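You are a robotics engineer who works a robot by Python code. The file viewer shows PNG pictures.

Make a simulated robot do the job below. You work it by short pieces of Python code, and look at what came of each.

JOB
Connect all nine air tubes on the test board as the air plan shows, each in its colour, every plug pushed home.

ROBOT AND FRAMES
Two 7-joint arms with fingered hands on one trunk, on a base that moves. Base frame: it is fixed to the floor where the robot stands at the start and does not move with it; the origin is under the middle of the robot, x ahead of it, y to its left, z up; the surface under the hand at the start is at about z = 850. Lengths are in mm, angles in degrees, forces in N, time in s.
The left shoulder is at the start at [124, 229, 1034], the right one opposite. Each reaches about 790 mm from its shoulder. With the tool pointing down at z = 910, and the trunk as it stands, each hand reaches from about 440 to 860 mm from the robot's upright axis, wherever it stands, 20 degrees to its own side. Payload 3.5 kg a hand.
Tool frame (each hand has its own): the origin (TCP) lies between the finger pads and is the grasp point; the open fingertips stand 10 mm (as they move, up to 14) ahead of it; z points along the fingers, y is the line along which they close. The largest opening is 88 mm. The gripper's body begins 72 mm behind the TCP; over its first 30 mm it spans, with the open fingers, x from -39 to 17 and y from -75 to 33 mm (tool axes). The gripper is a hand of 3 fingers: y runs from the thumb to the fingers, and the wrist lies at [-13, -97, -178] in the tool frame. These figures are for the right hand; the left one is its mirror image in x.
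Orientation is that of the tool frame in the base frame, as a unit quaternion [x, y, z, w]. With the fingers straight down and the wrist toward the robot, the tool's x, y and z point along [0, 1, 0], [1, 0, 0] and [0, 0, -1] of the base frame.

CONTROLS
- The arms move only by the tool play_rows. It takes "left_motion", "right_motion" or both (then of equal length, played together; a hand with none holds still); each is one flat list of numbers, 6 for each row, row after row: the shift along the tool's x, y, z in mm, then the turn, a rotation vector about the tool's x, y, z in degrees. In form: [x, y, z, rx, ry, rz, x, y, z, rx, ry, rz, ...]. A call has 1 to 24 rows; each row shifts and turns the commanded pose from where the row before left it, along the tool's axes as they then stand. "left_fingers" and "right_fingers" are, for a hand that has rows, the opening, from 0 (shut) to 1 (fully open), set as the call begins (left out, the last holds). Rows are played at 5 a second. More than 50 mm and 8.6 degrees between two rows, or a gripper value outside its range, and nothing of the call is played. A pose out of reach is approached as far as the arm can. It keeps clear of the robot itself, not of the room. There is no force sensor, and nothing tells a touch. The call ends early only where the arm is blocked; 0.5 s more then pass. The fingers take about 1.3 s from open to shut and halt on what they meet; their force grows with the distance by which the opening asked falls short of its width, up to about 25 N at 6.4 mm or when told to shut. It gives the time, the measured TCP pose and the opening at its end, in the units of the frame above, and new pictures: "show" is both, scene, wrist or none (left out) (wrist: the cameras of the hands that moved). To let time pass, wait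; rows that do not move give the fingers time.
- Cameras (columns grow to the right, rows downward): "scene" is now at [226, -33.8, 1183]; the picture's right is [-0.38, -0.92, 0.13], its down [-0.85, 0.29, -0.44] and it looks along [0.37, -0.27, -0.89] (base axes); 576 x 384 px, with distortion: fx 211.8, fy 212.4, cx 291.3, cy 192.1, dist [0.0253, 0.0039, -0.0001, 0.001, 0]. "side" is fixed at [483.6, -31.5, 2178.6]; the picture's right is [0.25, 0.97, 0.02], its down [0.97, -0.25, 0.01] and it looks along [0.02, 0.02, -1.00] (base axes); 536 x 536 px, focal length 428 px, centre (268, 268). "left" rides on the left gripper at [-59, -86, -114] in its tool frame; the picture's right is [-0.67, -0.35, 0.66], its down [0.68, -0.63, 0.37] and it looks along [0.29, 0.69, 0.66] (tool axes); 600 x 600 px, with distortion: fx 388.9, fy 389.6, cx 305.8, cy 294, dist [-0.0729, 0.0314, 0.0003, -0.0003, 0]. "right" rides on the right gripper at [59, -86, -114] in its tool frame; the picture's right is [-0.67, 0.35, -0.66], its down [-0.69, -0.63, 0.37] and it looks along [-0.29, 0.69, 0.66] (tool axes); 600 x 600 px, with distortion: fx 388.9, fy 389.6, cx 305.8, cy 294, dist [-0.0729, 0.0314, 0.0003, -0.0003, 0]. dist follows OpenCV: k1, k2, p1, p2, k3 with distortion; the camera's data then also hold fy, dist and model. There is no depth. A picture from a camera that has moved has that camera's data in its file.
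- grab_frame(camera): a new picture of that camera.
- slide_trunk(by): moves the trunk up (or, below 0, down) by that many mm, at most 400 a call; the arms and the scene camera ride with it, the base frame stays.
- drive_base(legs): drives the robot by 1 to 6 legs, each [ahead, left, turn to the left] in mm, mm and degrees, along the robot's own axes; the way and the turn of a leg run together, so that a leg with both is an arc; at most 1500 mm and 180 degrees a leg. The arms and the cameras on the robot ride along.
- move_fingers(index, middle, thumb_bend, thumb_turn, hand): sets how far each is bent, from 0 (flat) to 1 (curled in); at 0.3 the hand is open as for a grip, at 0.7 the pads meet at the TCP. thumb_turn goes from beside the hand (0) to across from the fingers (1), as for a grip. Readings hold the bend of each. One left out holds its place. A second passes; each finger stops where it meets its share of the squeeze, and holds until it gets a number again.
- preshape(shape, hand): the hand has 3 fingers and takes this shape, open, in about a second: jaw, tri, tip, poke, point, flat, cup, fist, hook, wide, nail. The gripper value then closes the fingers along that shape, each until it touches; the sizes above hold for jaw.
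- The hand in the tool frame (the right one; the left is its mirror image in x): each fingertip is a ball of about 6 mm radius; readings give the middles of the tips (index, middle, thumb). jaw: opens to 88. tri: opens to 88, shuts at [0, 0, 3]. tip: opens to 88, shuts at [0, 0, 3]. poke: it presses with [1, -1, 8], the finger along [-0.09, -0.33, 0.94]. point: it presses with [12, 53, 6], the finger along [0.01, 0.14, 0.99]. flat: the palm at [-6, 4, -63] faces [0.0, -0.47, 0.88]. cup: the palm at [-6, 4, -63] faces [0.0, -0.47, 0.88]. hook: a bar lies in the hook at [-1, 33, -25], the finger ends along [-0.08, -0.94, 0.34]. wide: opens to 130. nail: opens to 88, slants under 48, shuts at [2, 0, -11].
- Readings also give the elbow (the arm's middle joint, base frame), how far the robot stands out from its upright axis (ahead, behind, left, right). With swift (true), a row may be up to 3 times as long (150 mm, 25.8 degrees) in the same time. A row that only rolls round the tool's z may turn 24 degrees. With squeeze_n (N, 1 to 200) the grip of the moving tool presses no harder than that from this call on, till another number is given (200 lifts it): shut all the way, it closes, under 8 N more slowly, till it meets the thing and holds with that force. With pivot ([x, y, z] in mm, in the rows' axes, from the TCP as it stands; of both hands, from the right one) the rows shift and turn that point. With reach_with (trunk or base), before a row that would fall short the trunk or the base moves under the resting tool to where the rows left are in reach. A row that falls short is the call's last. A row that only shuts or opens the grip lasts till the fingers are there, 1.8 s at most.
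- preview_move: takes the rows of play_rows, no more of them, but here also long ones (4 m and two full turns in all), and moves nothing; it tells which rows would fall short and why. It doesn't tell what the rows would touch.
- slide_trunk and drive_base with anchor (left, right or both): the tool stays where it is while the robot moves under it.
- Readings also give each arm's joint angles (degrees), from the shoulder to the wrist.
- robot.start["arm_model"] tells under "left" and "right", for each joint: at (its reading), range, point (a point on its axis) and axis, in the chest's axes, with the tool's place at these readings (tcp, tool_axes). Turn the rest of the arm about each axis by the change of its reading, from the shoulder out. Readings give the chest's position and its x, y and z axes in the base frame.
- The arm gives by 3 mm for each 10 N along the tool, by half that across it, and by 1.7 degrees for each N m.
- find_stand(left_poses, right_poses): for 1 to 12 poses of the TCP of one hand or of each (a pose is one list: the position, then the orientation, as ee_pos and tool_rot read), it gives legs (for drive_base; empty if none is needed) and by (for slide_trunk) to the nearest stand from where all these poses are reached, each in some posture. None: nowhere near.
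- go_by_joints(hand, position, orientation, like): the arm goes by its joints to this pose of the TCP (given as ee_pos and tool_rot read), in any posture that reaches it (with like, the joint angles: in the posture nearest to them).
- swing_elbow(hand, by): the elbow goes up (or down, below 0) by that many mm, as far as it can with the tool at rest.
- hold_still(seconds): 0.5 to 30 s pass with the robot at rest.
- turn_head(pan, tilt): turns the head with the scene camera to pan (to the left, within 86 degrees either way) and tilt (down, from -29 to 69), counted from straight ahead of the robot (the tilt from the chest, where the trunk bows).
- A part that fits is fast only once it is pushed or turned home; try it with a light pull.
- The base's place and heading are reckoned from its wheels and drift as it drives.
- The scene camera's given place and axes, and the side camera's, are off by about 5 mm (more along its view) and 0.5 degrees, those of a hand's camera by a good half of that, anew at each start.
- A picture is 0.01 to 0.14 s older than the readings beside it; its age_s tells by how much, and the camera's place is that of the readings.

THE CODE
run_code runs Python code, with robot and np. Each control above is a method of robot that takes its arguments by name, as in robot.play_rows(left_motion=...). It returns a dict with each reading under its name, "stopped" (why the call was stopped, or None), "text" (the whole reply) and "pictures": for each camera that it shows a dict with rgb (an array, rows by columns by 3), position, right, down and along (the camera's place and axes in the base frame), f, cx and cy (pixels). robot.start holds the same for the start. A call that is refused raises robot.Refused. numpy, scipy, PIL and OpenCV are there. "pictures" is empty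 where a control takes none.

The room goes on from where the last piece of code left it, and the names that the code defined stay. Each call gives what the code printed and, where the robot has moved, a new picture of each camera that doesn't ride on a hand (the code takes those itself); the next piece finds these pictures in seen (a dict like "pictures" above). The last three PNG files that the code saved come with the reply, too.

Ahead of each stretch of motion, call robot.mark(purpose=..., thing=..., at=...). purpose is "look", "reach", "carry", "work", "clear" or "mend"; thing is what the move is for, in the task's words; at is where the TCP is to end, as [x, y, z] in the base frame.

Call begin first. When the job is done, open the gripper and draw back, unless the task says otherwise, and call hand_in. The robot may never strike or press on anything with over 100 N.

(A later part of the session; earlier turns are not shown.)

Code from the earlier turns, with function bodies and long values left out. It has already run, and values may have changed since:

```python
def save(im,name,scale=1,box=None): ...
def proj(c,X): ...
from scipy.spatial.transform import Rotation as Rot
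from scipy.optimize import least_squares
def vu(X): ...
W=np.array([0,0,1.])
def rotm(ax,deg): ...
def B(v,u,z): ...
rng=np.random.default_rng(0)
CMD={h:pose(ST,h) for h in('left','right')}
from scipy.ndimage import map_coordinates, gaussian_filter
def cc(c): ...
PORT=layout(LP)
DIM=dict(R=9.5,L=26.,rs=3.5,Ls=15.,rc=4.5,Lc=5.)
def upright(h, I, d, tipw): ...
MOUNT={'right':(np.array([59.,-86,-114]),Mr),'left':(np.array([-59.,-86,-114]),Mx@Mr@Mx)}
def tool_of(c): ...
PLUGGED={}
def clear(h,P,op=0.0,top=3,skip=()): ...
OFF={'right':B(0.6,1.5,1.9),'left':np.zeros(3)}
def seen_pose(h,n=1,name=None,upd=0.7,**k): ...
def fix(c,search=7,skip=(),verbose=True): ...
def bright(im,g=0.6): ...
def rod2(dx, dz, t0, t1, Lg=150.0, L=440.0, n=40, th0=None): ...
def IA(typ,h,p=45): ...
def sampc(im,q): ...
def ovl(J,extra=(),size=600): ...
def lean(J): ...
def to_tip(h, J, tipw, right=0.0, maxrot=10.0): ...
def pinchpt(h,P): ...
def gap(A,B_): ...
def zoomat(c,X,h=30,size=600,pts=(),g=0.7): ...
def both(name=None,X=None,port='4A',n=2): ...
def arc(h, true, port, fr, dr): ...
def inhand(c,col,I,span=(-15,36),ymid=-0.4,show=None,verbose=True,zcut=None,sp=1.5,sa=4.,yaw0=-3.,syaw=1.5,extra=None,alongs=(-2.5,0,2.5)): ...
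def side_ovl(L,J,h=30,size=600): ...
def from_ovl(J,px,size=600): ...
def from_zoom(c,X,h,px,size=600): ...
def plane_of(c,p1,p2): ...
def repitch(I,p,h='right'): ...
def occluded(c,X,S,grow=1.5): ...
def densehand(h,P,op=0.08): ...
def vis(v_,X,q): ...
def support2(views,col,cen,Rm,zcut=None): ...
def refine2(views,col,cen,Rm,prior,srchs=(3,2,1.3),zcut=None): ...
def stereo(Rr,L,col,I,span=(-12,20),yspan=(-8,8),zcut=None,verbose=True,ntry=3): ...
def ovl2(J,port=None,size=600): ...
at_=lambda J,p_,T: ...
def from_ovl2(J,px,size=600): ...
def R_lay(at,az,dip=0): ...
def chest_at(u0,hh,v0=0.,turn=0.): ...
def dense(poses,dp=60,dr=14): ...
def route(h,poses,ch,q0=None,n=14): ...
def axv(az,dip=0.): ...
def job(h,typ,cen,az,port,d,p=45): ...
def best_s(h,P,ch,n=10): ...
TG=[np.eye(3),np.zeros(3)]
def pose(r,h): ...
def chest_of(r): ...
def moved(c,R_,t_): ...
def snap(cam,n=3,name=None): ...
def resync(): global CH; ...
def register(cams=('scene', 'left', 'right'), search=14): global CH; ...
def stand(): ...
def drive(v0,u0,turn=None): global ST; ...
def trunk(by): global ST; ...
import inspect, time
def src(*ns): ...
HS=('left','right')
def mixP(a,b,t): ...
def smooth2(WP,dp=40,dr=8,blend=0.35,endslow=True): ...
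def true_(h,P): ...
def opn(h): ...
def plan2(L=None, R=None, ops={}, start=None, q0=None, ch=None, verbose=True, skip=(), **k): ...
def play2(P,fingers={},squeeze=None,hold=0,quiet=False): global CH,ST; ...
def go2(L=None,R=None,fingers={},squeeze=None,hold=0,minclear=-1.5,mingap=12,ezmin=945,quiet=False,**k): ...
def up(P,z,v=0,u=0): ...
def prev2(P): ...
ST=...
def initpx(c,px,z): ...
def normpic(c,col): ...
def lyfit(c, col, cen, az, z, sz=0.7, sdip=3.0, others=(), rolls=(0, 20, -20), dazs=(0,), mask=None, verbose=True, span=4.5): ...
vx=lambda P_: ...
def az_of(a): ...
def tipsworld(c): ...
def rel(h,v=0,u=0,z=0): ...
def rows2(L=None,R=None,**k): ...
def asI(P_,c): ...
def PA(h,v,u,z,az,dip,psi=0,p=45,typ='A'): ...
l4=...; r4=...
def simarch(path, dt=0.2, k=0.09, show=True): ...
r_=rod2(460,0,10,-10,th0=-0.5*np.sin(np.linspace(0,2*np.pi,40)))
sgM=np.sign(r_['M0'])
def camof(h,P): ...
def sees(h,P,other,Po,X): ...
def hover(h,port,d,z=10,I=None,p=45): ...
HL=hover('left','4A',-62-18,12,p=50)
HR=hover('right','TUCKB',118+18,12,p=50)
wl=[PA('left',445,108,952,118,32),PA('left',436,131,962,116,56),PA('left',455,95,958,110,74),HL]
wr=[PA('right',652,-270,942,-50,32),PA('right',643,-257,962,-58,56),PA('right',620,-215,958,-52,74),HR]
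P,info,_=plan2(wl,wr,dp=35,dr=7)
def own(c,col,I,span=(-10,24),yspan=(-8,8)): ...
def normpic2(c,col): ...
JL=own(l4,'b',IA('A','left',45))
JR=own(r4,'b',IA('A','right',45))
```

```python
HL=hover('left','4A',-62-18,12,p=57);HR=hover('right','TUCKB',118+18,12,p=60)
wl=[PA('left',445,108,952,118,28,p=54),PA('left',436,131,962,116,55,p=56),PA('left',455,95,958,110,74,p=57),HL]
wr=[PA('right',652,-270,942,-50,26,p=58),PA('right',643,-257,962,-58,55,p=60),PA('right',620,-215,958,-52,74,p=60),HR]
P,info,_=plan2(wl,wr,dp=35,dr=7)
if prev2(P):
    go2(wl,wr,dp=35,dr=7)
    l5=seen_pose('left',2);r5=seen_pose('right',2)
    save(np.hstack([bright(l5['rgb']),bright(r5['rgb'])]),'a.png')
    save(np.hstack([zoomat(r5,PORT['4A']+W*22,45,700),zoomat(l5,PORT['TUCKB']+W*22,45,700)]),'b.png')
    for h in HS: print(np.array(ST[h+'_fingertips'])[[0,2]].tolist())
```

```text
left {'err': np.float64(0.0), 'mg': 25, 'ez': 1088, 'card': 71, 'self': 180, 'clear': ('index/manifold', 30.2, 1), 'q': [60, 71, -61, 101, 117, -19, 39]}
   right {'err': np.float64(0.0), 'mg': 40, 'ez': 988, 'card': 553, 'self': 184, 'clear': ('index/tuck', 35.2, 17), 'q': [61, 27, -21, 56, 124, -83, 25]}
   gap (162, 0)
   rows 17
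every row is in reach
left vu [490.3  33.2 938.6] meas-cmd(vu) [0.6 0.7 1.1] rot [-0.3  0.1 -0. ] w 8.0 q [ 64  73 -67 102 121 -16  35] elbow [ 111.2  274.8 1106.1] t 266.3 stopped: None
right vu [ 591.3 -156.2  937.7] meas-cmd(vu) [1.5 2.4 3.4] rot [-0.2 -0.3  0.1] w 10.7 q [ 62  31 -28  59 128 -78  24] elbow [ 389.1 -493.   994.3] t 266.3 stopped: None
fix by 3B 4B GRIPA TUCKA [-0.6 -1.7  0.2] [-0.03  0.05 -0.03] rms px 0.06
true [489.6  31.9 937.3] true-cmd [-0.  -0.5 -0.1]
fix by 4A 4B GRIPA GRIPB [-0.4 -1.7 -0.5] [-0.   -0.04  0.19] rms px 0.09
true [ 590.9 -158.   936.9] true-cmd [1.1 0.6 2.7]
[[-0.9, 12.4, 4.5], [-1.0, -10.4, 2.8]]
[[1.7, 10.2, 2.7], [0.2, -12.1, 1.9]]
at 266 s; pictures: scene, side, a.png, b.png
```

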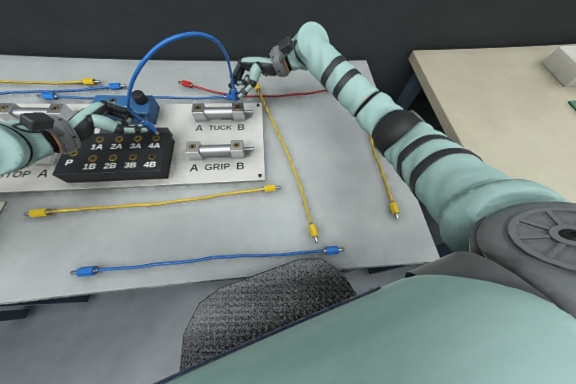

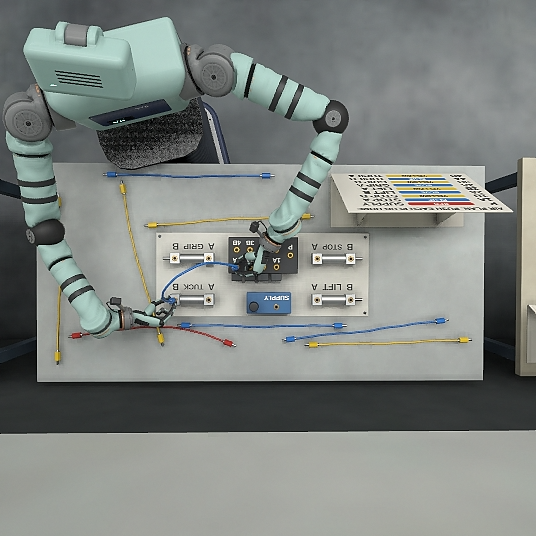

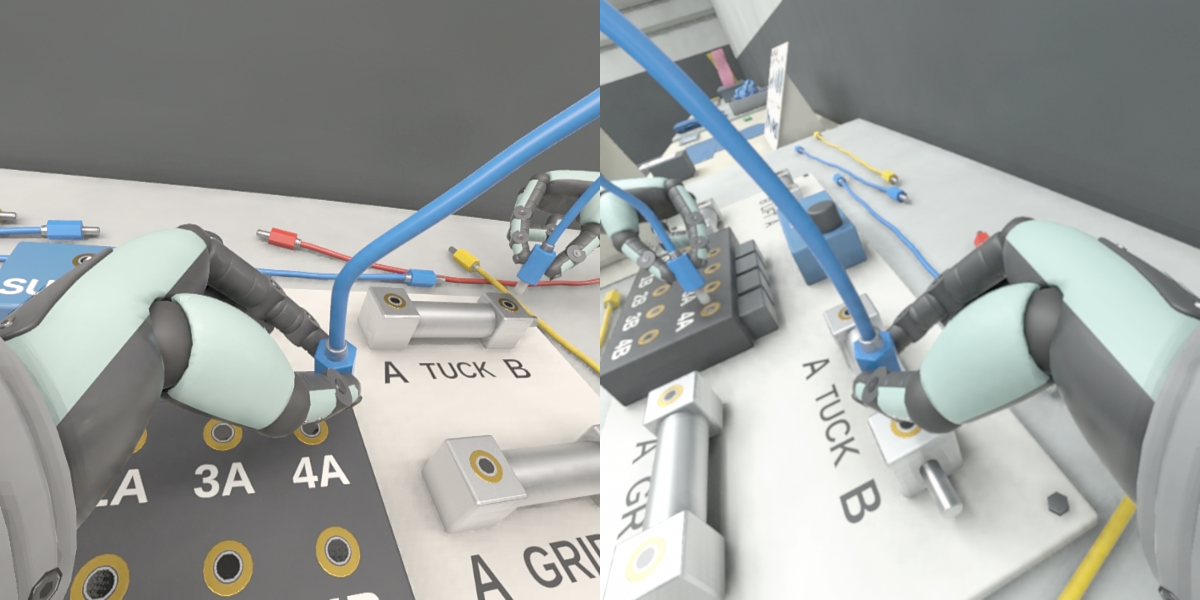

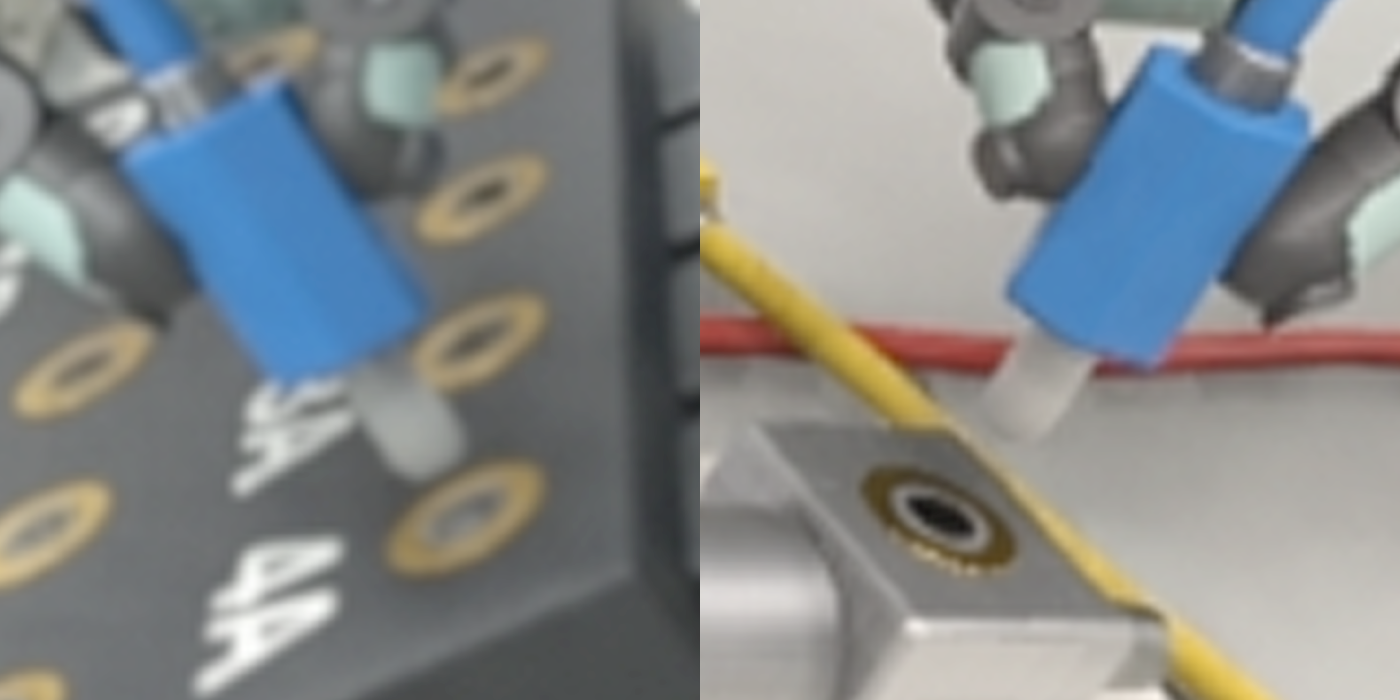

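```python
def stereo2(Own,Oth,col,I,span=(-12,12),yspan=(-8,8),zcut=None,verbose=True,ntry=3,step=4.,rolls=(0,),al=3):
    h=Own['cam'];tp,tR=Own['tool'];mx=1 if h=='right' else -1;piv=np.array([0.4*mx,-0.4,2.8]);sg=np.sign(I['R'][0,2])
    views=[(Own,'own')]+([(Oth,densehand(h,Own['tool']))] if Oth is not None else []);nv=[(normpic2(x,col),m_) for x,m_ in views];C=[]
    for dp_ in np.arange(span[0],span[1]+.1,step):
        Q=rotm([0,1,0],dp_*sg);R1=Q@I['R'];c1_=piv+Q@(I['c']-piv);nz=np.cross(R1[:,2],[0,1.,0]);nz/=np.linalg.norm(nz)
        for dy in np.arange(yspan[0],yspan[1]+.1,step):
            Qy=rotm(nz,dy);c0=piv+Qy@(c1_-piv);R0=Qy@R1;C.append([sum(support2(nv,col,tp+tR@c0,tR@R0,zcut))-0.002*abs(dy),c0,R0,nz])
    C.sort(key=lambda b:-b[0]);res=[]
    for i_,(_,c0,R0,nz) in enumerate(C[:ntry]):
        R0=R0@rotm([0,0,1],rolls[i_%len(rolls)])
        cs=[c0+R0[:,2]*x+nz*y for x in np.arange(-al,al+.1,1.5) for y in(-1.5,0,1.5)];c0=cs[int(np.argmax([sum(support2(nv,col,tp+tR@x,tR@R0,zcut))-0.006*np.linalg.norm(x-c0) for x in cs]))];loc0=R0.T@(piv-c0);loc0[:2]*=0.5
        def prior(c2,R2):
            ct=tR.T@(c2-tp);Rt=tR.T@R2;at=Rt[:,2];pin=ct+at*((piv-ct)@at);rv=np.degrees(Rot.from_matrix(R0.T@Rt).as_rotvec())
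            return np.r_[(pin[1]+0.4)/1.0*0.6,(Rt.T@(piv-ct)-loc0)/2.5*0.6,rv/[10,10,12]*0.6]
        cen,Rm,es,med=refine2(nv,col,tp+tR@c0,tR@R0,prior,(5,3,2),zcut);su=support2(nv,col,cen,Rm,zcut)
        cen,Rm,es,med=refine2(views,col,cen,Rm,prior,(1.5,1.2),zcut);res.append((sum(su)-med*0.5,su,cen,Rm,es,med))
        if min(su)>0.85 and med<0.15: break
    _,su,cen,Rm,es,med=max(res,key=lambda r:r[0]);ct=tR.T@(cen-tp);at=tR.T@Rm[:,2];LT=DIM['L']/2+DIM['Ls']
    J=dict(c=ct,R=tR.T@Rm,a=at,tip=ct+LT*at,cw=cen,Rw=Rm,tw=cen+LT*Rm[:,2],sup=su[0],sups=su,med=med,pic=Own,pic2=Oth,p=np.degrees(np.arctan2(abs(at[0]),at[2])),es=es[0],es2=es[1] if Oth is not None else [],true=Own['tool']);nrm=np.array([-sg*at[2],0,abs(at[0])])
    if verbose: print(h,'in hand: pitch %.1f yaw %.1f along %.1f out %.1f y %.1f'%(J['p'],np.degrees(np.arcsin(at[1])),(ct-piv)@at,(ct-piv)@nrm,(ct+at*((piv-ct)@at))[1]),'support',np.round(su,2),'med %.2f'%med,[len(e) for e in es],'lean',lean(J).round(1),'alts',[vu(r[2]+LT*r[3][:,2]-J['tw']).tolist() for r in res if r[2] is not cen])
    return J
t0=time.time()
JL=stereo2(l5,r5,'b',IA('A','left',55),rolls=(0,12,-12));print('  tip-port',vu(JL['tw']-PORT['4A']))
JR=stereo2(r5,l5,'b',IA('A','right',58),rolls=(0,12,-12));print('  tip-port',vu(JR['tw']-PORT['TUCKB']),time.time()-t0)
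save(np.vstack([ovl2(JL,'4A',560),ovl2(JR,'TUCKB',560)]),'a.png')
```

```text
left in hand: pitch 44.9 yaw -0.0 along 2.9 out 1.9 y 1.5 support [0.83 0.76] med 0.24 [33, 43] lean [  2.1 -11.9] alts [[0.1, -0.4, -0.1], [0.2, -1.2, 0.2]]
  tip-port [ 3.  -8.1 11.2]
right in hand: pitch 59.8 yaw 0.3 along 0.9 out 0.8 y -0.8 support [0.9  0.86] med 0.18 [36, 49] lean [0.2 0.1] alts [[0.0, 0.0, -0.0], [0.0, -0.1, -0.0]]
  tip-port [-0.8 -0.2 13.8] 11.445123195648193
at 266 s; pictures: a.png
```

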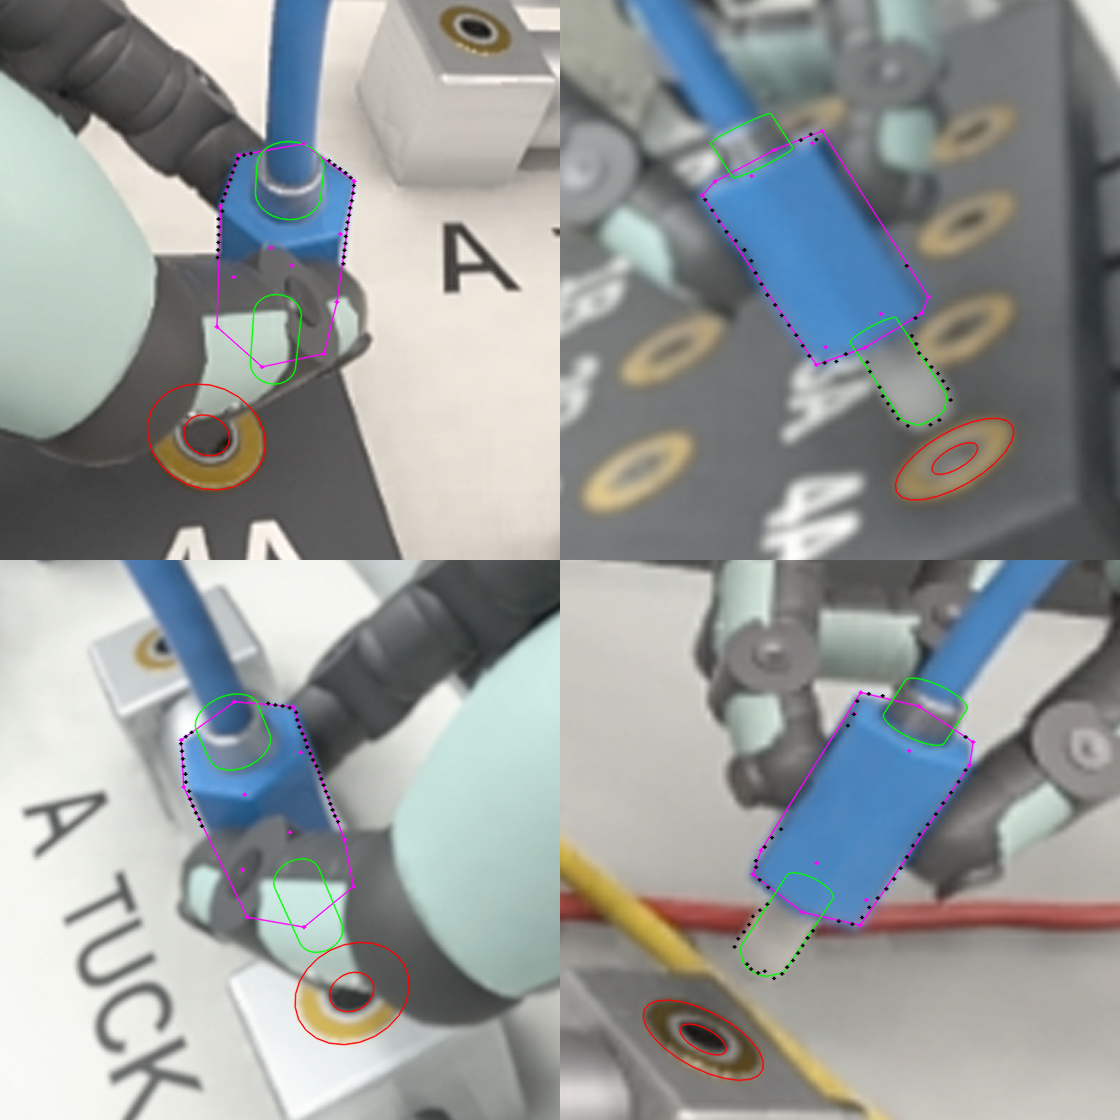

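```python
def portfit2(c,X,S=None,search=3,verbose=False):
    # centre of a port's rings, also when partly hidden; S: spheres that may hide it
    k=cc(c);p0=proj(k,X);H_,W_=c['rgb'].shape[:2]
    if not(6<p0[0]<W_-6 and 6<p0[1]<H_-6) or (X-k['position'])@k['along']<30: return None
    if '_pc' not in c:
        im=np.array(c['rgb']).astype(np.float32);c['_pc']=np.stack([(im[...,0]-im[...,2]),im.mean(2)*0.6,(im[...,0]-im[...,2])/(im.mean(2)+25)*120],-1)
    im=c['_pc'];rs=np.arange(3.3,11,0.5);an=np.linspace(0,2*np.pi,48,endpoint=False);XX=X+(rs[:,None,None]*np.stack([np.cos(an),np.sin(an),0*an],1)[None]).reshape(-1,3)
    q=proj(k,XX);off=q-p0;ok=(q[:,0]>2)&(q[:,1]>2)&(q[:,0]<W_-3)&(q[:,1]<H_-3)
    if S is not None: ok&=~occluded(c,XX,S,1.5)
    ok=ok.reshape(len(rs),-1)
    if ok[(rs>5.5)&(rs<9.8)].mean()<0.35: return None
    ring=((rs>5.8)&(rs<8.4))[:,None]&ok;outm=((rs>10)|(rs<4.6))[:,None]&ok
    samp=lambda p:sampc(im,p+off).reshape(len(rs),-1,3)
    def samp2(p): return np.stack([map_coordinates(im[...,j],[off[:,1]+p[1],off[:,0]+p[0]],order=1,mode='nearest') for j in range(3)],-1).reshape(len(rs),-1,3)
    g=np.arange(-search,search+.1,1);D=np.stack(np.meshgrid(g,g),-1).reshape(-1,2);sc=[]
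    for d in D: s=samp(p0+d)[...,2];sc.append(np.percentile(s[ring],25)-s[outm].mean())
    j=int(np.argmax(sc))
    if sc[j]<12: return None
    w=ok[...,None].astype(float)
    def res(p):
        s=samp2(p);m=(s*w).sum(1,keepdims=True)/np.maximum(w.sum(1,keepdims=True),1);return ((s-m)*w*[0.5,0.5,1])[ok].ravel()
    s=least_squares(res,p0+D[j],loss='cauchy',f_scale=6,max_nfev=10,jac=lambda p:np.stack([(res(p+[.25,0])-res(p-[.25,0]))*2,(res(p+[0,.25])-res(p-[0,.25]))*2],1))
    return s.x,sc[j],float(np.median(np.abs(s.fun))),s.x-p0,ok.mean()
def plugsph(cen,a,tube=60):
    t=np.r_[np.arange(-10,11,4.),np.arange(14,24,2.5),np.arange(-16,-tube,-4.)];return cen+t[:,None]*a,np.where(np.abs(t)<12,8.8,3.4)
def catS(*SS): SS=[s for s in SS if s is not None];return np.vstack([s[0] for s in SS]),np.concatenate([s[1] for s in SS])
def sceneS(Js=()):
    S=[densehand(h,true_(h,CMD[h]),opn(h)) for h in HS]+[plugsph(J['cw'],J['Rw'][:,2]) for J in Js]+[plugsph(PORT[k]+W*13,-W) for k in PLUGGED];return catS(*S)
def fix2(c,S,search=4,verbose=True,target=()):
    O=[]
    for k,X in PORT.items():
        if k in PLUGGED: continue
        f=portfit2(c,X,S,search)
        if f is not None and f[1]>20 and f[2]<0.15*f[1] and np.abs(f[3]).max()<search+1: O.append((k,f[0],0.25 if f[4]>0.9 else 0.5))
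    tp,tR=tool_of(c)
    def mod(e):
        Q=Rot.from_rotvec(np.radians(e[3:])).as_matrix();d={k_:v_ for k_,v_ in c.items() if not k_.startswith('_n')};d['position']=tp+e[:3]+Q@(np.array(c['position'])-tp)
        for n in('right','down','along'): d[n]=Q@np.array(c[n])
        return d
    d=mod(np.zeros(6))
    while O:
        Xs=np.array([PORT[o[0]] for o in O]);uv=np.array([o[1] for o in O]);sg=np.array([o[2]*(0.6 if o[0] in target else 1) for o in O])[:,None]
        s=least_squares(lambda e:np.r_[((np.atleast_2d(proj(cc(mod(e)),Xs))-uv)/sg).ravel(),e/[.9,.9,.9,.15,.15,.15]],np.zeros(6),loss='soft_l1',f_scale=2)
        er=s.fun[:-6].reshape(-1,2)*sg;en=np.linalg.norm(er,axis=1)
        if en.max()>1.0: O.pop(int(en.argmax()));continue
        d=mod(s.x)
        if verbose: print(c['cam'],'fix',vu(s.x[:3]),s.x[3:].round(2),' '.join('%s(%.1f,%.1f)'%(o[0],*e) for o,e in zip(O,er)))
        break
    d['tool']=tool_of(d);d['nfix']=len(O);d['fixed']=[o[0] for o in O];return d
S=sceneS([JL,JR])
l5=fix2(snap('left',4),S,target=('4A','TUCKB'));r5=fix2(snap('right',4),S,target=('4A','TUCKB'))
JL=stereo2(l5,r5,'b',JL,(0,0),(0,0),ntry=1,al=0);print('  tip-port',vu(JL['tw']-PORT['4A']))
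JR=stereo2(r5,l5,'b',JR,(0,0),(0,0),ntry=1,al=0);print('  tip-port',vu(JR['tw']-PORT['TUCKB']))
save(np.vstack([ovl2(JL,'4A',600),ovl2(JR,'TUCKB',600)]),'a.png')
```

```text
left fix [-0.6 -1.8  0. ] [-0.01  0.07 -0.05] GRIPA(0.0,-0.0) TUCKA(0.0,0.1)
right fix [-0.8 -1.7 -0.6] [-0.01 -0.04  0.09] 4A(0.0,-0.0) GRIPA(-0.0,0.2)
left in hand: pitch 44.7 yaw -0.0 along 2.9 out 1.9 y 1.5 support [0.8  0.91] med 0.22 [32, 47] lean [  2.1 -12.1] alts []
  tip-port [ 3.  -8.3 11.2]
right in hand: pitch 59.7 yaw 0.4 along 1.0 out 0.8 y -0.7 support [0.9  0.85] med 0.17 [38, 47] lean [0.2 0.3] alts []
  tip-port [-1.1  0.  13.7]
at 266 s; pictures: a.png
```

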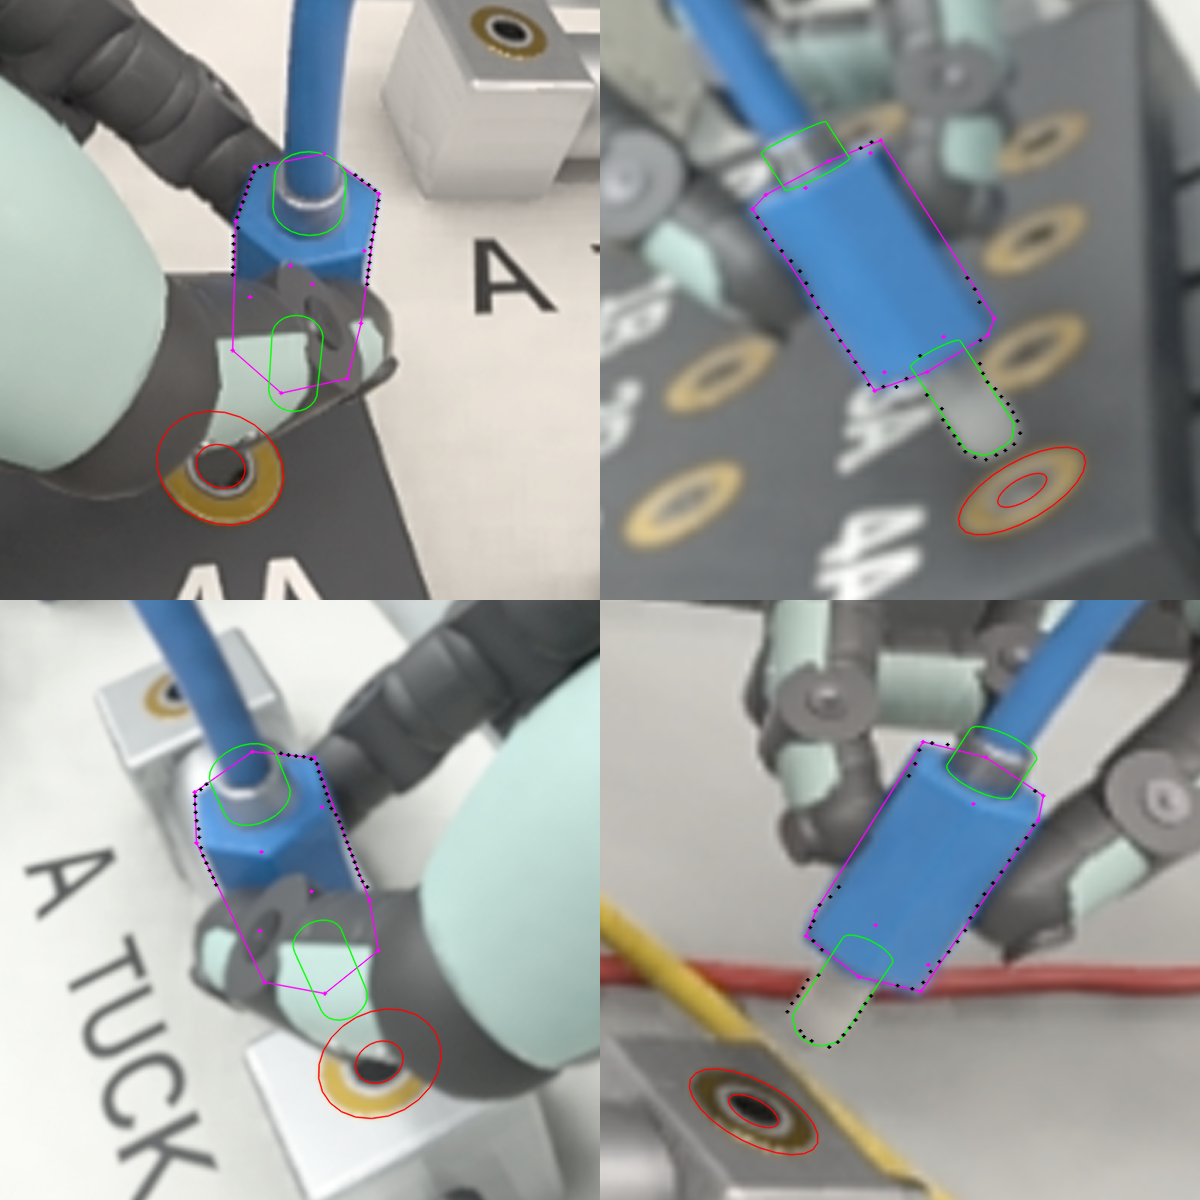

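```python
for c in(l5,r5):
    for k_,X in PORT.items():
        f=portfit2(c,X,S,4);f0=portfit2(c,X,None,4) if f is None else None
        if f is not None or f0 is not None:
            g_=f or f0;print(c['cam'],k_,'masked' if f is None else '',np.round(g_[0],1),'score %.0f med %.1f'%g_[1:3],'shift',g_[3].round(2),'vis %.2f'%g_[4])
print({k_:vu(X).tolist() for k_,X in PORT.items()})
```

```text
left 2B  [100.2 583.6] score 98 med 1.1 shift [ 0.52 -0.41] vis 0.69
left 3A masked [222.5 432.2] score 56 med 3.9 shift [0.15 0.04] vis 1.00
left 3B  [227.8 566.2] score 95 med 0.8 shift [ 0.15 -0.22] vis 0.96
left 4B  [337.5 550.1] score 94 med 0.9 shift [ 0.01 -0.13] vis 1.00
left GRIPA  [485.8 465.6] score 70 med 1.2 shift [-0.03  0.03] vis 1.00
left TUCKA  [394.5 300.2] score 35 med 1.8 shift [-0.04 -0.08] vis 1.00
left TUCKB  [507.9 304.2] score 20 med 2.7 shift [ 0.07 -0.19] vis 1.00
right 3B  [ 54.8 310.9] score 14 med 3.4 shift [ 0.18 -0.02] vis 1.00
right 4A  [109.9 308.8] score 21 med 2.0 shift [-0.01  0.05] vis 1.00
right 4B  [ 47.9 336.3] score 22 med 2.4 shift [ 0.18 -0.13] vis 1.00
right GRIPA  [ 69.8 395. ] score 27 med 2.7 shift [ 0.01 -0.18] vis 1.00
right GRIPB  [ 45.4 557.7] score 16 med 0.5 shift [-0.64 -0.24] vis 1.00
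{'1A': [489.9, 149.7, 896.5], '1B': [438.0, 149.7, 896.5], '2A': [490.0, 109.7, 896.5], '2B': [438.0, 109.7, 896.5], '3A': [490.0, 69.8, 896.5], '3B': [438.0, 69.7, 896.5], '4A': [490.0, 29.8, 896.5], '4B': [438.0, 29.8, 896.5], 'P': [454.0, 191.6, 896.5], 'SUP': [609.9, 149.8, 900.2], 'STOPA': [463.9, 273.5, 894.6], 'STOPB': [463.8, 375.4, 894.6], 'LIFTA': [588.6, 273.6, 894.6], 'LIFTB': [588.5, 375.5, 894.6], 'GRIPA': [464.0, -54.1, 894.6], 'GRIPB': [464.1, -156.0, 894.6], 'TUCKA': [588.8, -54.1, 894.6], 'TUCKB': [588.8, -156.0, 894.6]}
at 266 s; pictures: none, as the robot has not moved
```

```python
def ringpts(c,X,sh_=(0,0)):
    k=cc(c)
    if '_rb' not in c: im=255*(np.array(c['rgb']).astype(np.float32)/255)**1.0;c['_rb']=(im[...,0]-im[...,2]).astype(np.float32)
    rs=np.arange(2.5,12.6,0.2);an=np.linspace(0,2*np.pi,48,endpoint=False);D=np.stack([np.cos(an),np.sin(an),0*an],1)
    q=proj(k,(X+D[:,None]*rs[None,:,None]).reshape(-1,3)).reshape(len(an),len(rs),2)+sh_;H_,W_=c['rgb'].shape[:2]
    inb=((q[...,0]>1)&(q[...,1]>1)&(q[...,0]<W_-2)&(q[...,1]<H_-2)).all(1)
    pr=map_coordinates(c['_rb'],[q[...,1],q[...,0]],order=1,mode='nearest');out=[];pk=pr[:,(rs>5.5)&(rs<9)].max(1);ref=np.percentile(pk[inb],80) if inb.any() else 0
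    for i in range(len(an)):
        p_=pr[i];j=int(np.argmax(np.where((rs>5.5)&(rs<9),p_,-1e9)));bi,bo=p_[:j].min(),p_[j:].min()
        if not inb[i] or p_[j]<0.55*ref or p_[j]-max(bi,bo)<14 or min(bi,bo)<-14: continue
        hi,ho=(p_[j]+bi)/2,(p_[j]+bo)/2;a_=j-int(np.argmax(p_[j::-1]<hi));b_=j+int(np.argmax(p_[j:]<ho))
        if a_==j or b_==j: continue
        ri=np.interp(hi,p_[a_:a_+2],rs[a_:a_+2]);ro=np.interp(-ho,-p_[b_-1:b_+1],rs[b_-1:b_+1]);out.append((an[i],ri,ro))
    return np.array(out)
for c,ks in((l5,('3B','4B','GRIPA','TUCKA','4A','3A','TUCKB')),(r5,('GRIPA','GRIPB','4A','TUCKB'))):
    for k_ in ks:
        o=ringpts(c,PORT[k_])
        if len(o)<6: print(k_,'none');continue
        A=np.stack([np.cos(o[:,0]),np.sin(o[:,0]),np.ones(len(o))],1);x=np.linalg.lstsq(A,(o[:,1]+o[:,2])/2,rcond=None)[0]
        print(c['cam'],k_,len(o),'ri %.2f ro %.2f'%(np.median(o[:,1]),np.median(o[:,2])),'centre off',vu(np.r_[x[:2],0])[:2],'r %.2f'%x[2],'res %.2f'%np.std(A@x-(o[:,1]+o[:,2])/2))
```

```text
left 3B 37 ri 5.16 ro 8.38 centre off [ 0.  -0.1] r 6.75 res 0.02
left 4B 48 ri 5.12 ro 8.41 centre off [0. 0.] r 6.77 res 0.02
left GRIPA 48 ri 5.17 ro 8.31 centre off [-0.1  0.1] r 6.77 res 0.06
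left TUCKA 48 ri 4.91 ro 8.70 centre off [-0.1  0.1] r 6.83 res 0.18
left 4A 27 ri 5.11 ro 8.55 centre off [-0.2 -0.1] r 6.72 res 0.10
left 3A 39 ri 5.07 ro 8.44 centre off [-0.2  0. ] r 6.66 res 0.17
left TUCKB 35 ri 4.88 ro 8.69 centre off [-0.2  0.1] r 6.75 res 0.18
right GRIPA 48 ri 4.73 ro 8.41 centre off [-0.   0.2] r 6.58 res 0.06
right GRIPB 48 ri 5.29 ro 8.36 centre off [-0.3  0.2] r 6.93 res 0.07
right 4A 48 ri 4.47 ro 9.35 centre off [-0.  -0.1] r 6.84 res 0.27
right TUCKB 20 ri 5.39 ro 8.40 centre off [-0.2  0. ] r 6.79 res 0.06
at 266 s; pictures: none, as the robot has not moved
```

```python
def fix3(c,target=(),verbose=True,search=8):
    tp,tR=tool_of(c);d=fix(c,search=search,verbose=False);O=[]
    def mod(e):
        Q=Rot.from_rotvec(np.radians(e[3:])).as_matrix();d={k_:v_ for k_,v_ in c.items() if not k_.startswith('_n')};d['position']=tp+e[:3]+Q@(np.array(c['position'])-tp)
        for n in('right','down','along'): d[n]=Q@np.array(c[n])
        return d
    for it in range(2):
        O=[];k=cc(d);H_,W_=c['rgb'].shape[:2]
        for n,X in PORT.items():
            q=proj(k,X);r_=X-k['position']
            if n in PLUGGED or not(5<q[0]<W_-5 and 5<q[1]<H_-5) or r_@k['along']<30 or np.linalg.norm(r_)>520: continue
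            o=ringpts(d,X)
            if len(o)<14: continue
            o=o[np.abs(o[:,2]-o[:,1]-np.median(o[:,2]-o[:,1]))<1.3] if np.linalg.norm(r_)<220 else o
            if len(o)<14: continue
            A=np.stack([np.cos(o[:,0]),np.sin(o[:,0])],1);y=(o[:,1]+o[:,2])/2-6.77
            A=np.vstack([np.c_[A,np.ones(len(o))],[0,0,3.]]);y=np.r_[y,0];x=np.linalg.lstsq(A,y,rcond=None)[0];e=np.std(A@x-y)
            if e<0.4 and np.hypot(*x[:2])<2.5: O.append((n,proj(k,X+[x[0],x[1],0]),(0.22 if len(o)>34 else 0.45)*(0.7 if n in target else 1)))
        c['_rb']=d.get('_rb',c.get('_rb'))
        if c['_rb'] is None: del c['_rb']
        while O:
            Xs=np.array([PORT[o[0]] for o in O]);uv=np.array([o[1] for o in O]);sg=np.array([o[2] for o in O])[:,None]
            s=least_squares(lambda e:np.r_[((np.atleast_2d(proj(cc(mod(e)),Xs))-uv)/sg).ravel(),e/[1,1,1,.15,.15,.15]],np.zeros(6),loss='soft_l1',f_scale=2)
            er=s.fun[:-6].reshape(-1,2)*sg;en=np.linalg.norm(er,axis=1)
            if en.max()>1.0: O.pop(int(en.argmax()));continue
            d=mod(s.x);break
    if verbose: print(c['cam'],'fix',(vu(s.x[:3]),s.x[3:].round(2),' '.join('%s(%.1f,%.1f)'%(o[0],*e) for o,e in zip(O,er))) if O else 'none')
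    d['tool']=tool_of(d);d['nfix']=len(O);d['fixed']=[o[0] for o in O];return d
def eye(h,n=2,target=(),upd=0.,verbose=True):
    c=fix3(snap(h,n),target,verbose);o=c['tool'][0]-CMD[h][0];c['off']=o
    if upd and c['nfix']>=2: OFF[h]=OFF[h]*(1-upd)+o*upd
    if verbose: print('   true-cmd',vu(o))
    return c
def rough(J):  # a fit's stand-in in the tool frame
    return {k_:J[k_] for k_ in('c','R','a','tip')}
def look2(col,Is,ports,n=2,upd=0.,span=(-4,4),yspan=(0,0),ntry=1,name='a.png',zcut=False,verbose=True,al=1.5,step=4.):
    C={h:eye(h,n,tuple(ports.values()),upd,verbose) for h in HS};Js={};ims=[]
    for h,I in Is.items():
        o='left' if h=='right' else 'right'
        J=stereo2(C[h],C[o],col,I,span,yspan,ntry=ntry,al=al,step=step,zcut=PORT[ports[h]][2]+1.5 if zcut else None,rolls=(0,12,-12));J['port']=ports[h];Js[h]=J
        print('   tip-%s'%ports[h],vu(J['tw']-PORT[ports[h]]),'w',ST[h+'_grip_width']);ims.append(ovl2(J,ports[h],520))
    if name: save(np.vstack(ims),name)
    return Js
PT=dict(left='4A',right='TUCKB')
Js=look2('b',dict(left=JL,right=JR),PT,3,upd=1,span=(0,0),al=0,name=None)
def tgt(h,J,z,right=1.,maxrot=15.,dv=0,du=0): return true_(h,to_tip(h,J,PORT[J['port']]+B(dv,du,z),right,maxrot))
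go2([tgt('left',Js['left'],4)],[tgt('right',Js['right'],4)],dp=8,dr=4)
Js=look2('b',Js,PT,3)
```

```text
left fix (array([-0.7, -1.8,  0.3]), array([ 0.01,  0.03, -0.03]), '2B(-0.1,0.2) 3A(0.1,-0.1) 3B(0.0,0.0) 4A(-0.1,-0.1) 4B(0.0,-0.0) GRIPA(-0.0,-0.0) TUCKA(0.1,0.1) TUCKB(0.0,-0.0)')
   true-cmd [-0.1 -0.5 -0. ]
right fix (array([-0.6, -1.7, -0.7]), array([ 0.05, -0.09,  0.15]), '1A(0.0,-0.1) 2A(0.3,-0.2) 2B(-0.1,-0.1) 3B(-0.0,0.0) 4A(0.1,-0.0) 4B(-0.1,0.1) GRIPA(-0.1,0.1) GRIPB(0.1,0.0) TUCKA(-0.3,-0.1) TUCKB(-0.0,-0.0)')
   true-cmd [0.9 0.6 2.5]
left in hand: pitch 43.7 yaw 0.1 along 3.1 out 2.1 y 1.4 support [0.61 0.92] med 0.22 [28, 49] lean [  2.5 -13. ] alts []
   tip-4A [ 3.  -8.9 11.4] w 8.0
right in hand: pitch 59.7 yaw 0.4 along 0.8 out 0.7 y -0.8 support [0.9  0.86] med 0.22 [38, 48] lean [0.2 0.3] alts []
   tip-TUCKB [-0.9 -0.2 13.8] w 10.7
left vu [489.3  34.9 932.1] meas-cmd(vu) [1.4 0.5 0.2] rot [ 0.  -0.1  0.3] w 9.4 q [ 88  75 -95 106  93 -12  63] elbow [ 134.9  264.  1172.4] t 268.6 stopped: None
right vu [ 590.1 -156.3  925.5] meas-cmd(vu) [-0.8  1.9  1. ] rot [-0.4 -0.3 -0.2] w 10.7 q [ 61  30 -27  57 128 -78  22] elbow [ 389.  -486.2  993.1] t 268.6 stopped: None
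left fix (array([-0.6, -0.6,  0.1]), array([ 0.06,  0.05, -0.12]), '2A(-0.1,0.1) 2B(-0.0,0.1) 3A(0.0,-0.0) 3B(0.0,-0.0) 4A(0.1,-0.2) 4B(-0.0,-0.0) GRIPA(-0.1,-0.0) TUCKA(0.1,0.1) TUCKB(0.0,0.0)')
   true-cmd [-0.2 -0.1  0. ]
right fix (array([-0.9, -1.3,  0.3]), array([0.01, 0.  , 0.04]), '2A(0.2,-0.1) 3A(0.2,-0.1) 3B(-0.1,0.0) 4A(0.1,-0.0) 4B(-0.1,0.1) GRIPA(-0.0,-0.0) GRIPB(0.0,0.0) TUCKA(-0.2,0.0)')
   true-cmd [ 0.4 -0.2  1.5]
left in hand: pitch 42.3 yaw -0.4 along 2.7 out 2.2 y 1.7 support [0.77 0.84] med 0.22 [31, 45] lean [-0.2 -1.7] alts []
   tip-4A [ 0.  -0.5  4.6] w 9.4
right in hand: pitch 58.2 yaw 0.6 along 0.9 out 0.9 y -0.7 support [0.9 0.9] med 0.19 [36, 53] lean [-0.7  1.6] alts []
   tip-TUCKB [-0.9  0.2  2.9] w 10.7
at 269 s; pictures: scene, side, a.png
```

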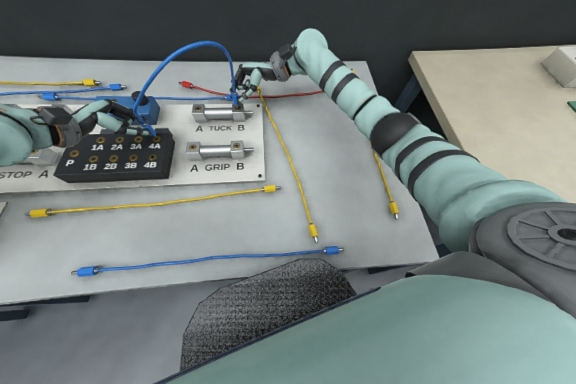

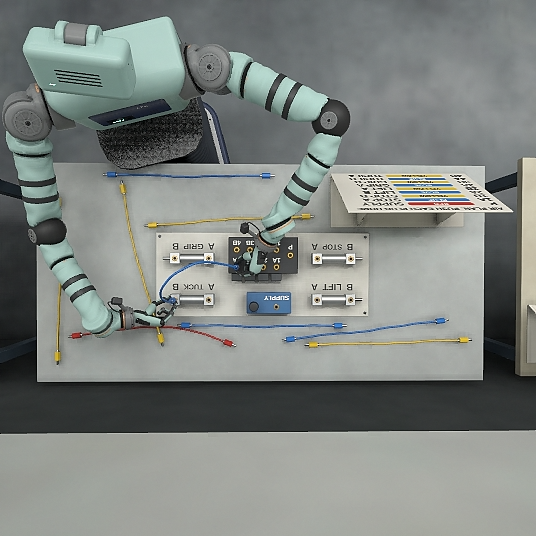

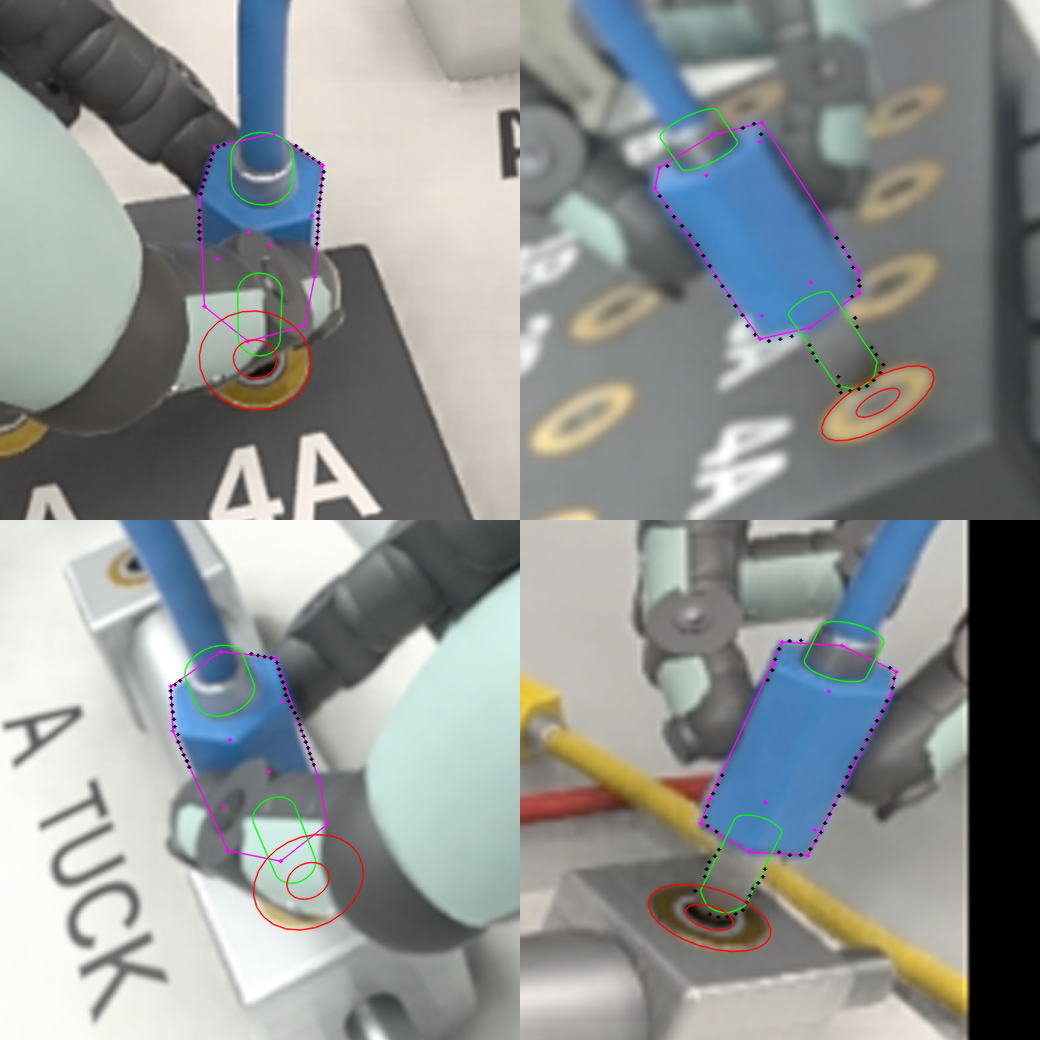

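```python
robot.mark(purpose='work',thing='press the blue plugs home in 4A and TUCK B',at=[float(x) for x in TG[0].T@(PORT['TUCKB']+W*15-TG[1])])
rows2([tgt('left',Js['left'],z) for z in(2,0,-2,-4)],[tgt('right',Js['right'],z) for z in(2,0,-2,-4)])
Js=look2('b',Js,PT,3,zcut=True)
```

```text
left vu [487.7  34.1 924.5] meas-cmd(vu) [-0.   0.1  1. ] rot [0.1 0.1 0.4] w 9.6 q [ 88  75 -95 106  83 -13  72] elbow [ 137.7  260.9 1171.1] t 270.1 stopped: None
right vu [ 591.5 -157.9  919.4] meas-cmd(vu) [ 0.1 -0.2  1.8] rot [-0.3 -0.  -0. ] w 10.8 q [ 62  30 -28  56 127 -78  22] elbow [ 390.2 -485.9  993.9] t 270.1 stopped: None
left fix (array([ 0.1, -2.6,  0.6]), array([ 0.02, -0.04, -0.13]), '2A(-0.2,0.0) 2B(0.1,0.1) 3A(-0.1,-0.3) 3B(0.1,-0.0) 4B(0.0,0.0) GRIPA(-0.1,0.0) TUCKA(0.2,0.1) TUCKB(0.1,-0.1)')
   true-cmd [-0.8 -0.6  0.9]
right fix (array([-0.9, -1. ,  1.1]), array([0.03, 0.02, 0.06]), '2A(0.2,-0.2) 2B(-0.4,0.2) 3A(0.2,-0.1) 3B(-0.0,0.0) 4A(0.0,-0.1) 4B(-0.0,0.1) GRIPA(-0.1,0.0) GRIPB(-0.1,-0.0)')
   true-cmd [-0.1 -1.   2.7]
left in hand: pitch 43.2 yaw 0.3 along 2.2 out 2.2 y 1.7 support [0.81 0.81] med 0.22 [33, 38] lean [0.5 1.2] alts []
   tip-4A [-0.3  0.1 -2.7] w 9.6
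right in hand: pitch 59.1 yaw 1.9 along 0.7 out 0.7 y -0.6 support [0.9  0.88] med 0.23 [37, 39] lean [1.1 0.3] alts []
   tip-TUCKB [ 0.2 -0.7 -2.5] w 10.8
at 270 s; pictures: scene, side, a.png
```

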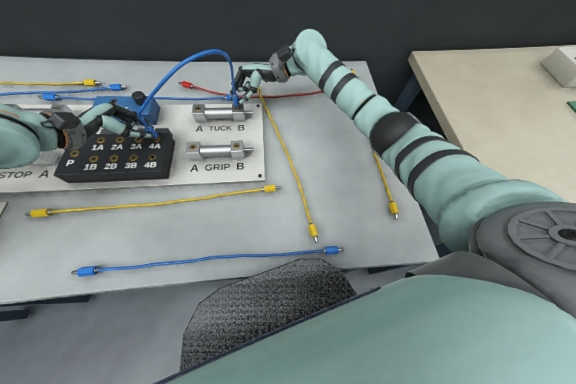

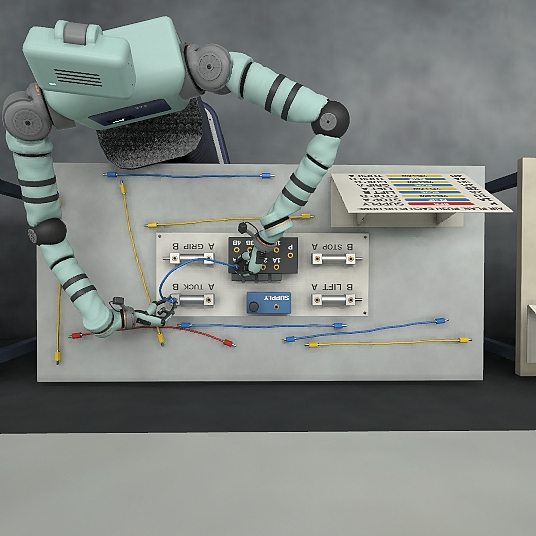

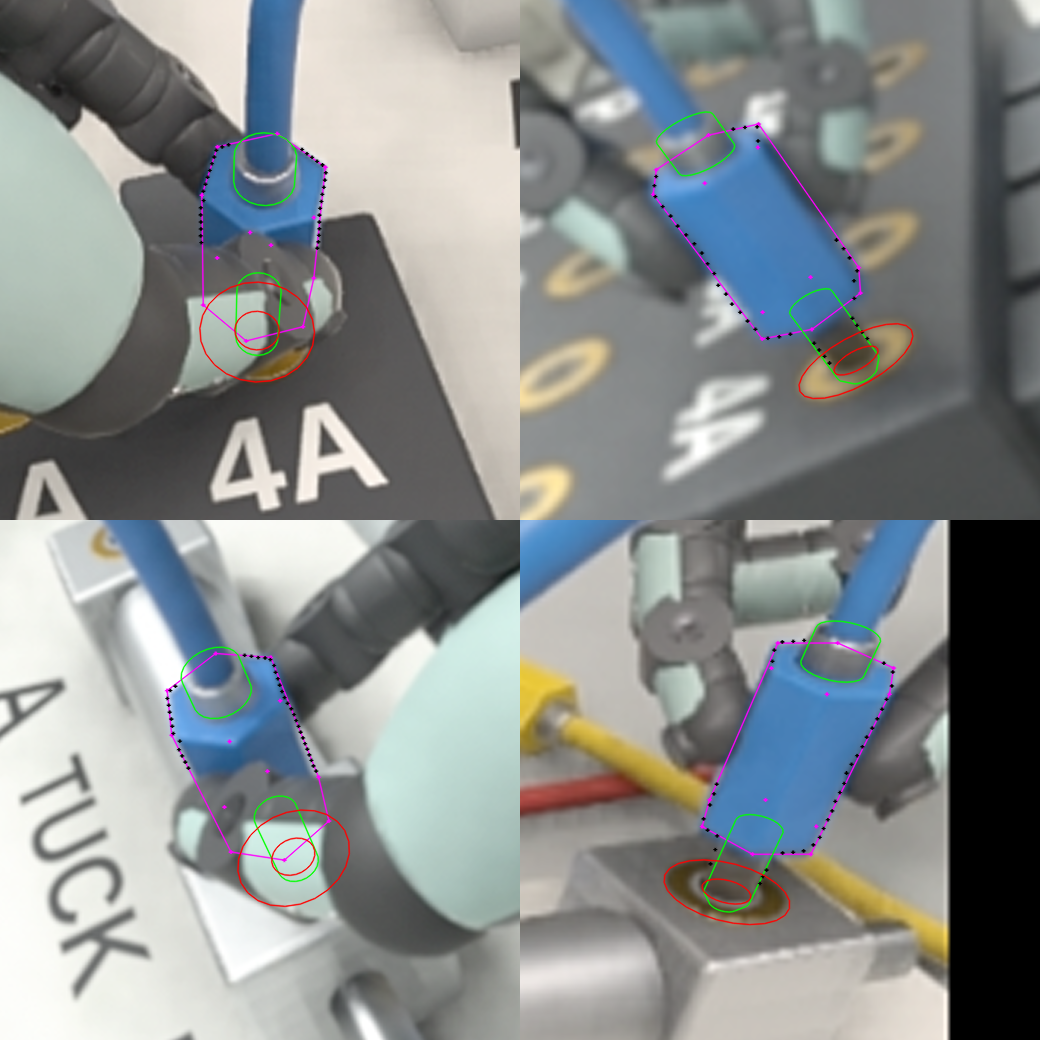

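```python
zs=(-5,-7.5,-10,-12.5,-14.5)
rows2([tgt('left',Js['left'],z,0.5) for z in zs],[tgt('right',Js['right'],z,0.5) for z in zs])
Js=look2('b',Js,PT,3,zcut=True,al=4.5)
for h in HS: print(np.array(ST[h+'_fingertips'])[[0,2]].tolist())
```

```text
left vu [487.7  35.4 916.3] meas-cmd(vu) [-0.6  1.3  4.7] rot [-0.2 -0.   0.6] w 8.1 q [ 87  74 -96 105  84 -11  70] elbow [ 142.   264.  1165.3] t 271.4 stopped: None
right vu [ 591.7 -156.1  912.9] meas-cmd(vu) [0.2 0.8 7.2] rot [-0.3 -0.  -0.4] w 8.8 q [ 62  29 -28  54 127 -78  21] elbow [ 388.3 -480.5  989.8] t 271.4 stopped: None
left fix (array([ 0.5, -0.2, -0.2]), array([ 0.03, -0.06,  0.  ]), '2A(-0.0,-0.1) 2B(-0.0,0.1) 3B(0.0,-0.1) 4B(0.0,-0.0) GRIPA(-0.1,0.1) TUCKA(0.1,0.0) TUCKB(-0.1,-0.1)')
   true-cmd [-1.1 -0.2  5.2]
right fix (array([-1.1, -1.4, -0.2]), array([ 0.07, -0.02,  0.12]), '2B(-0.2,0.0) 3B(-0.0,-0.0) 4A(-0.0,-0.2) 4B(0.1,-0.0) GRIPA(-0.0,0.1) TUCKA(0.1,0.1)')
   true-cmd [ 0.3 -0.1  7.4]
left in hand: pitch 43.1 yaw -3.7 along 0.5 out 2.3 y 2.3 support [0.68 0.88] med 0.15 [31, 29] lean [-3.3 -0.3] alts []
   tip-4A [-1.4 -0.1 -8.6] w 8.1
right in hand: pitch 60.6 yaw -1.2 along -0.9 out 0.8 y -0.2 support [0.85 0.9 ] med 0.22 [38, 36] lean [-0.2 -2.9] alts []
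   tip-TUCKB [ 0.3 -0.1 -8.3] w 8.8
[[-1.5, 11.8, 3.1], [-1.7, -8.4, 2.1]]
[[1.7, 10.2, 2.7], [1.2, -10.7, 1.7]]
at 271 s; pictures: scene, side, a.png
```

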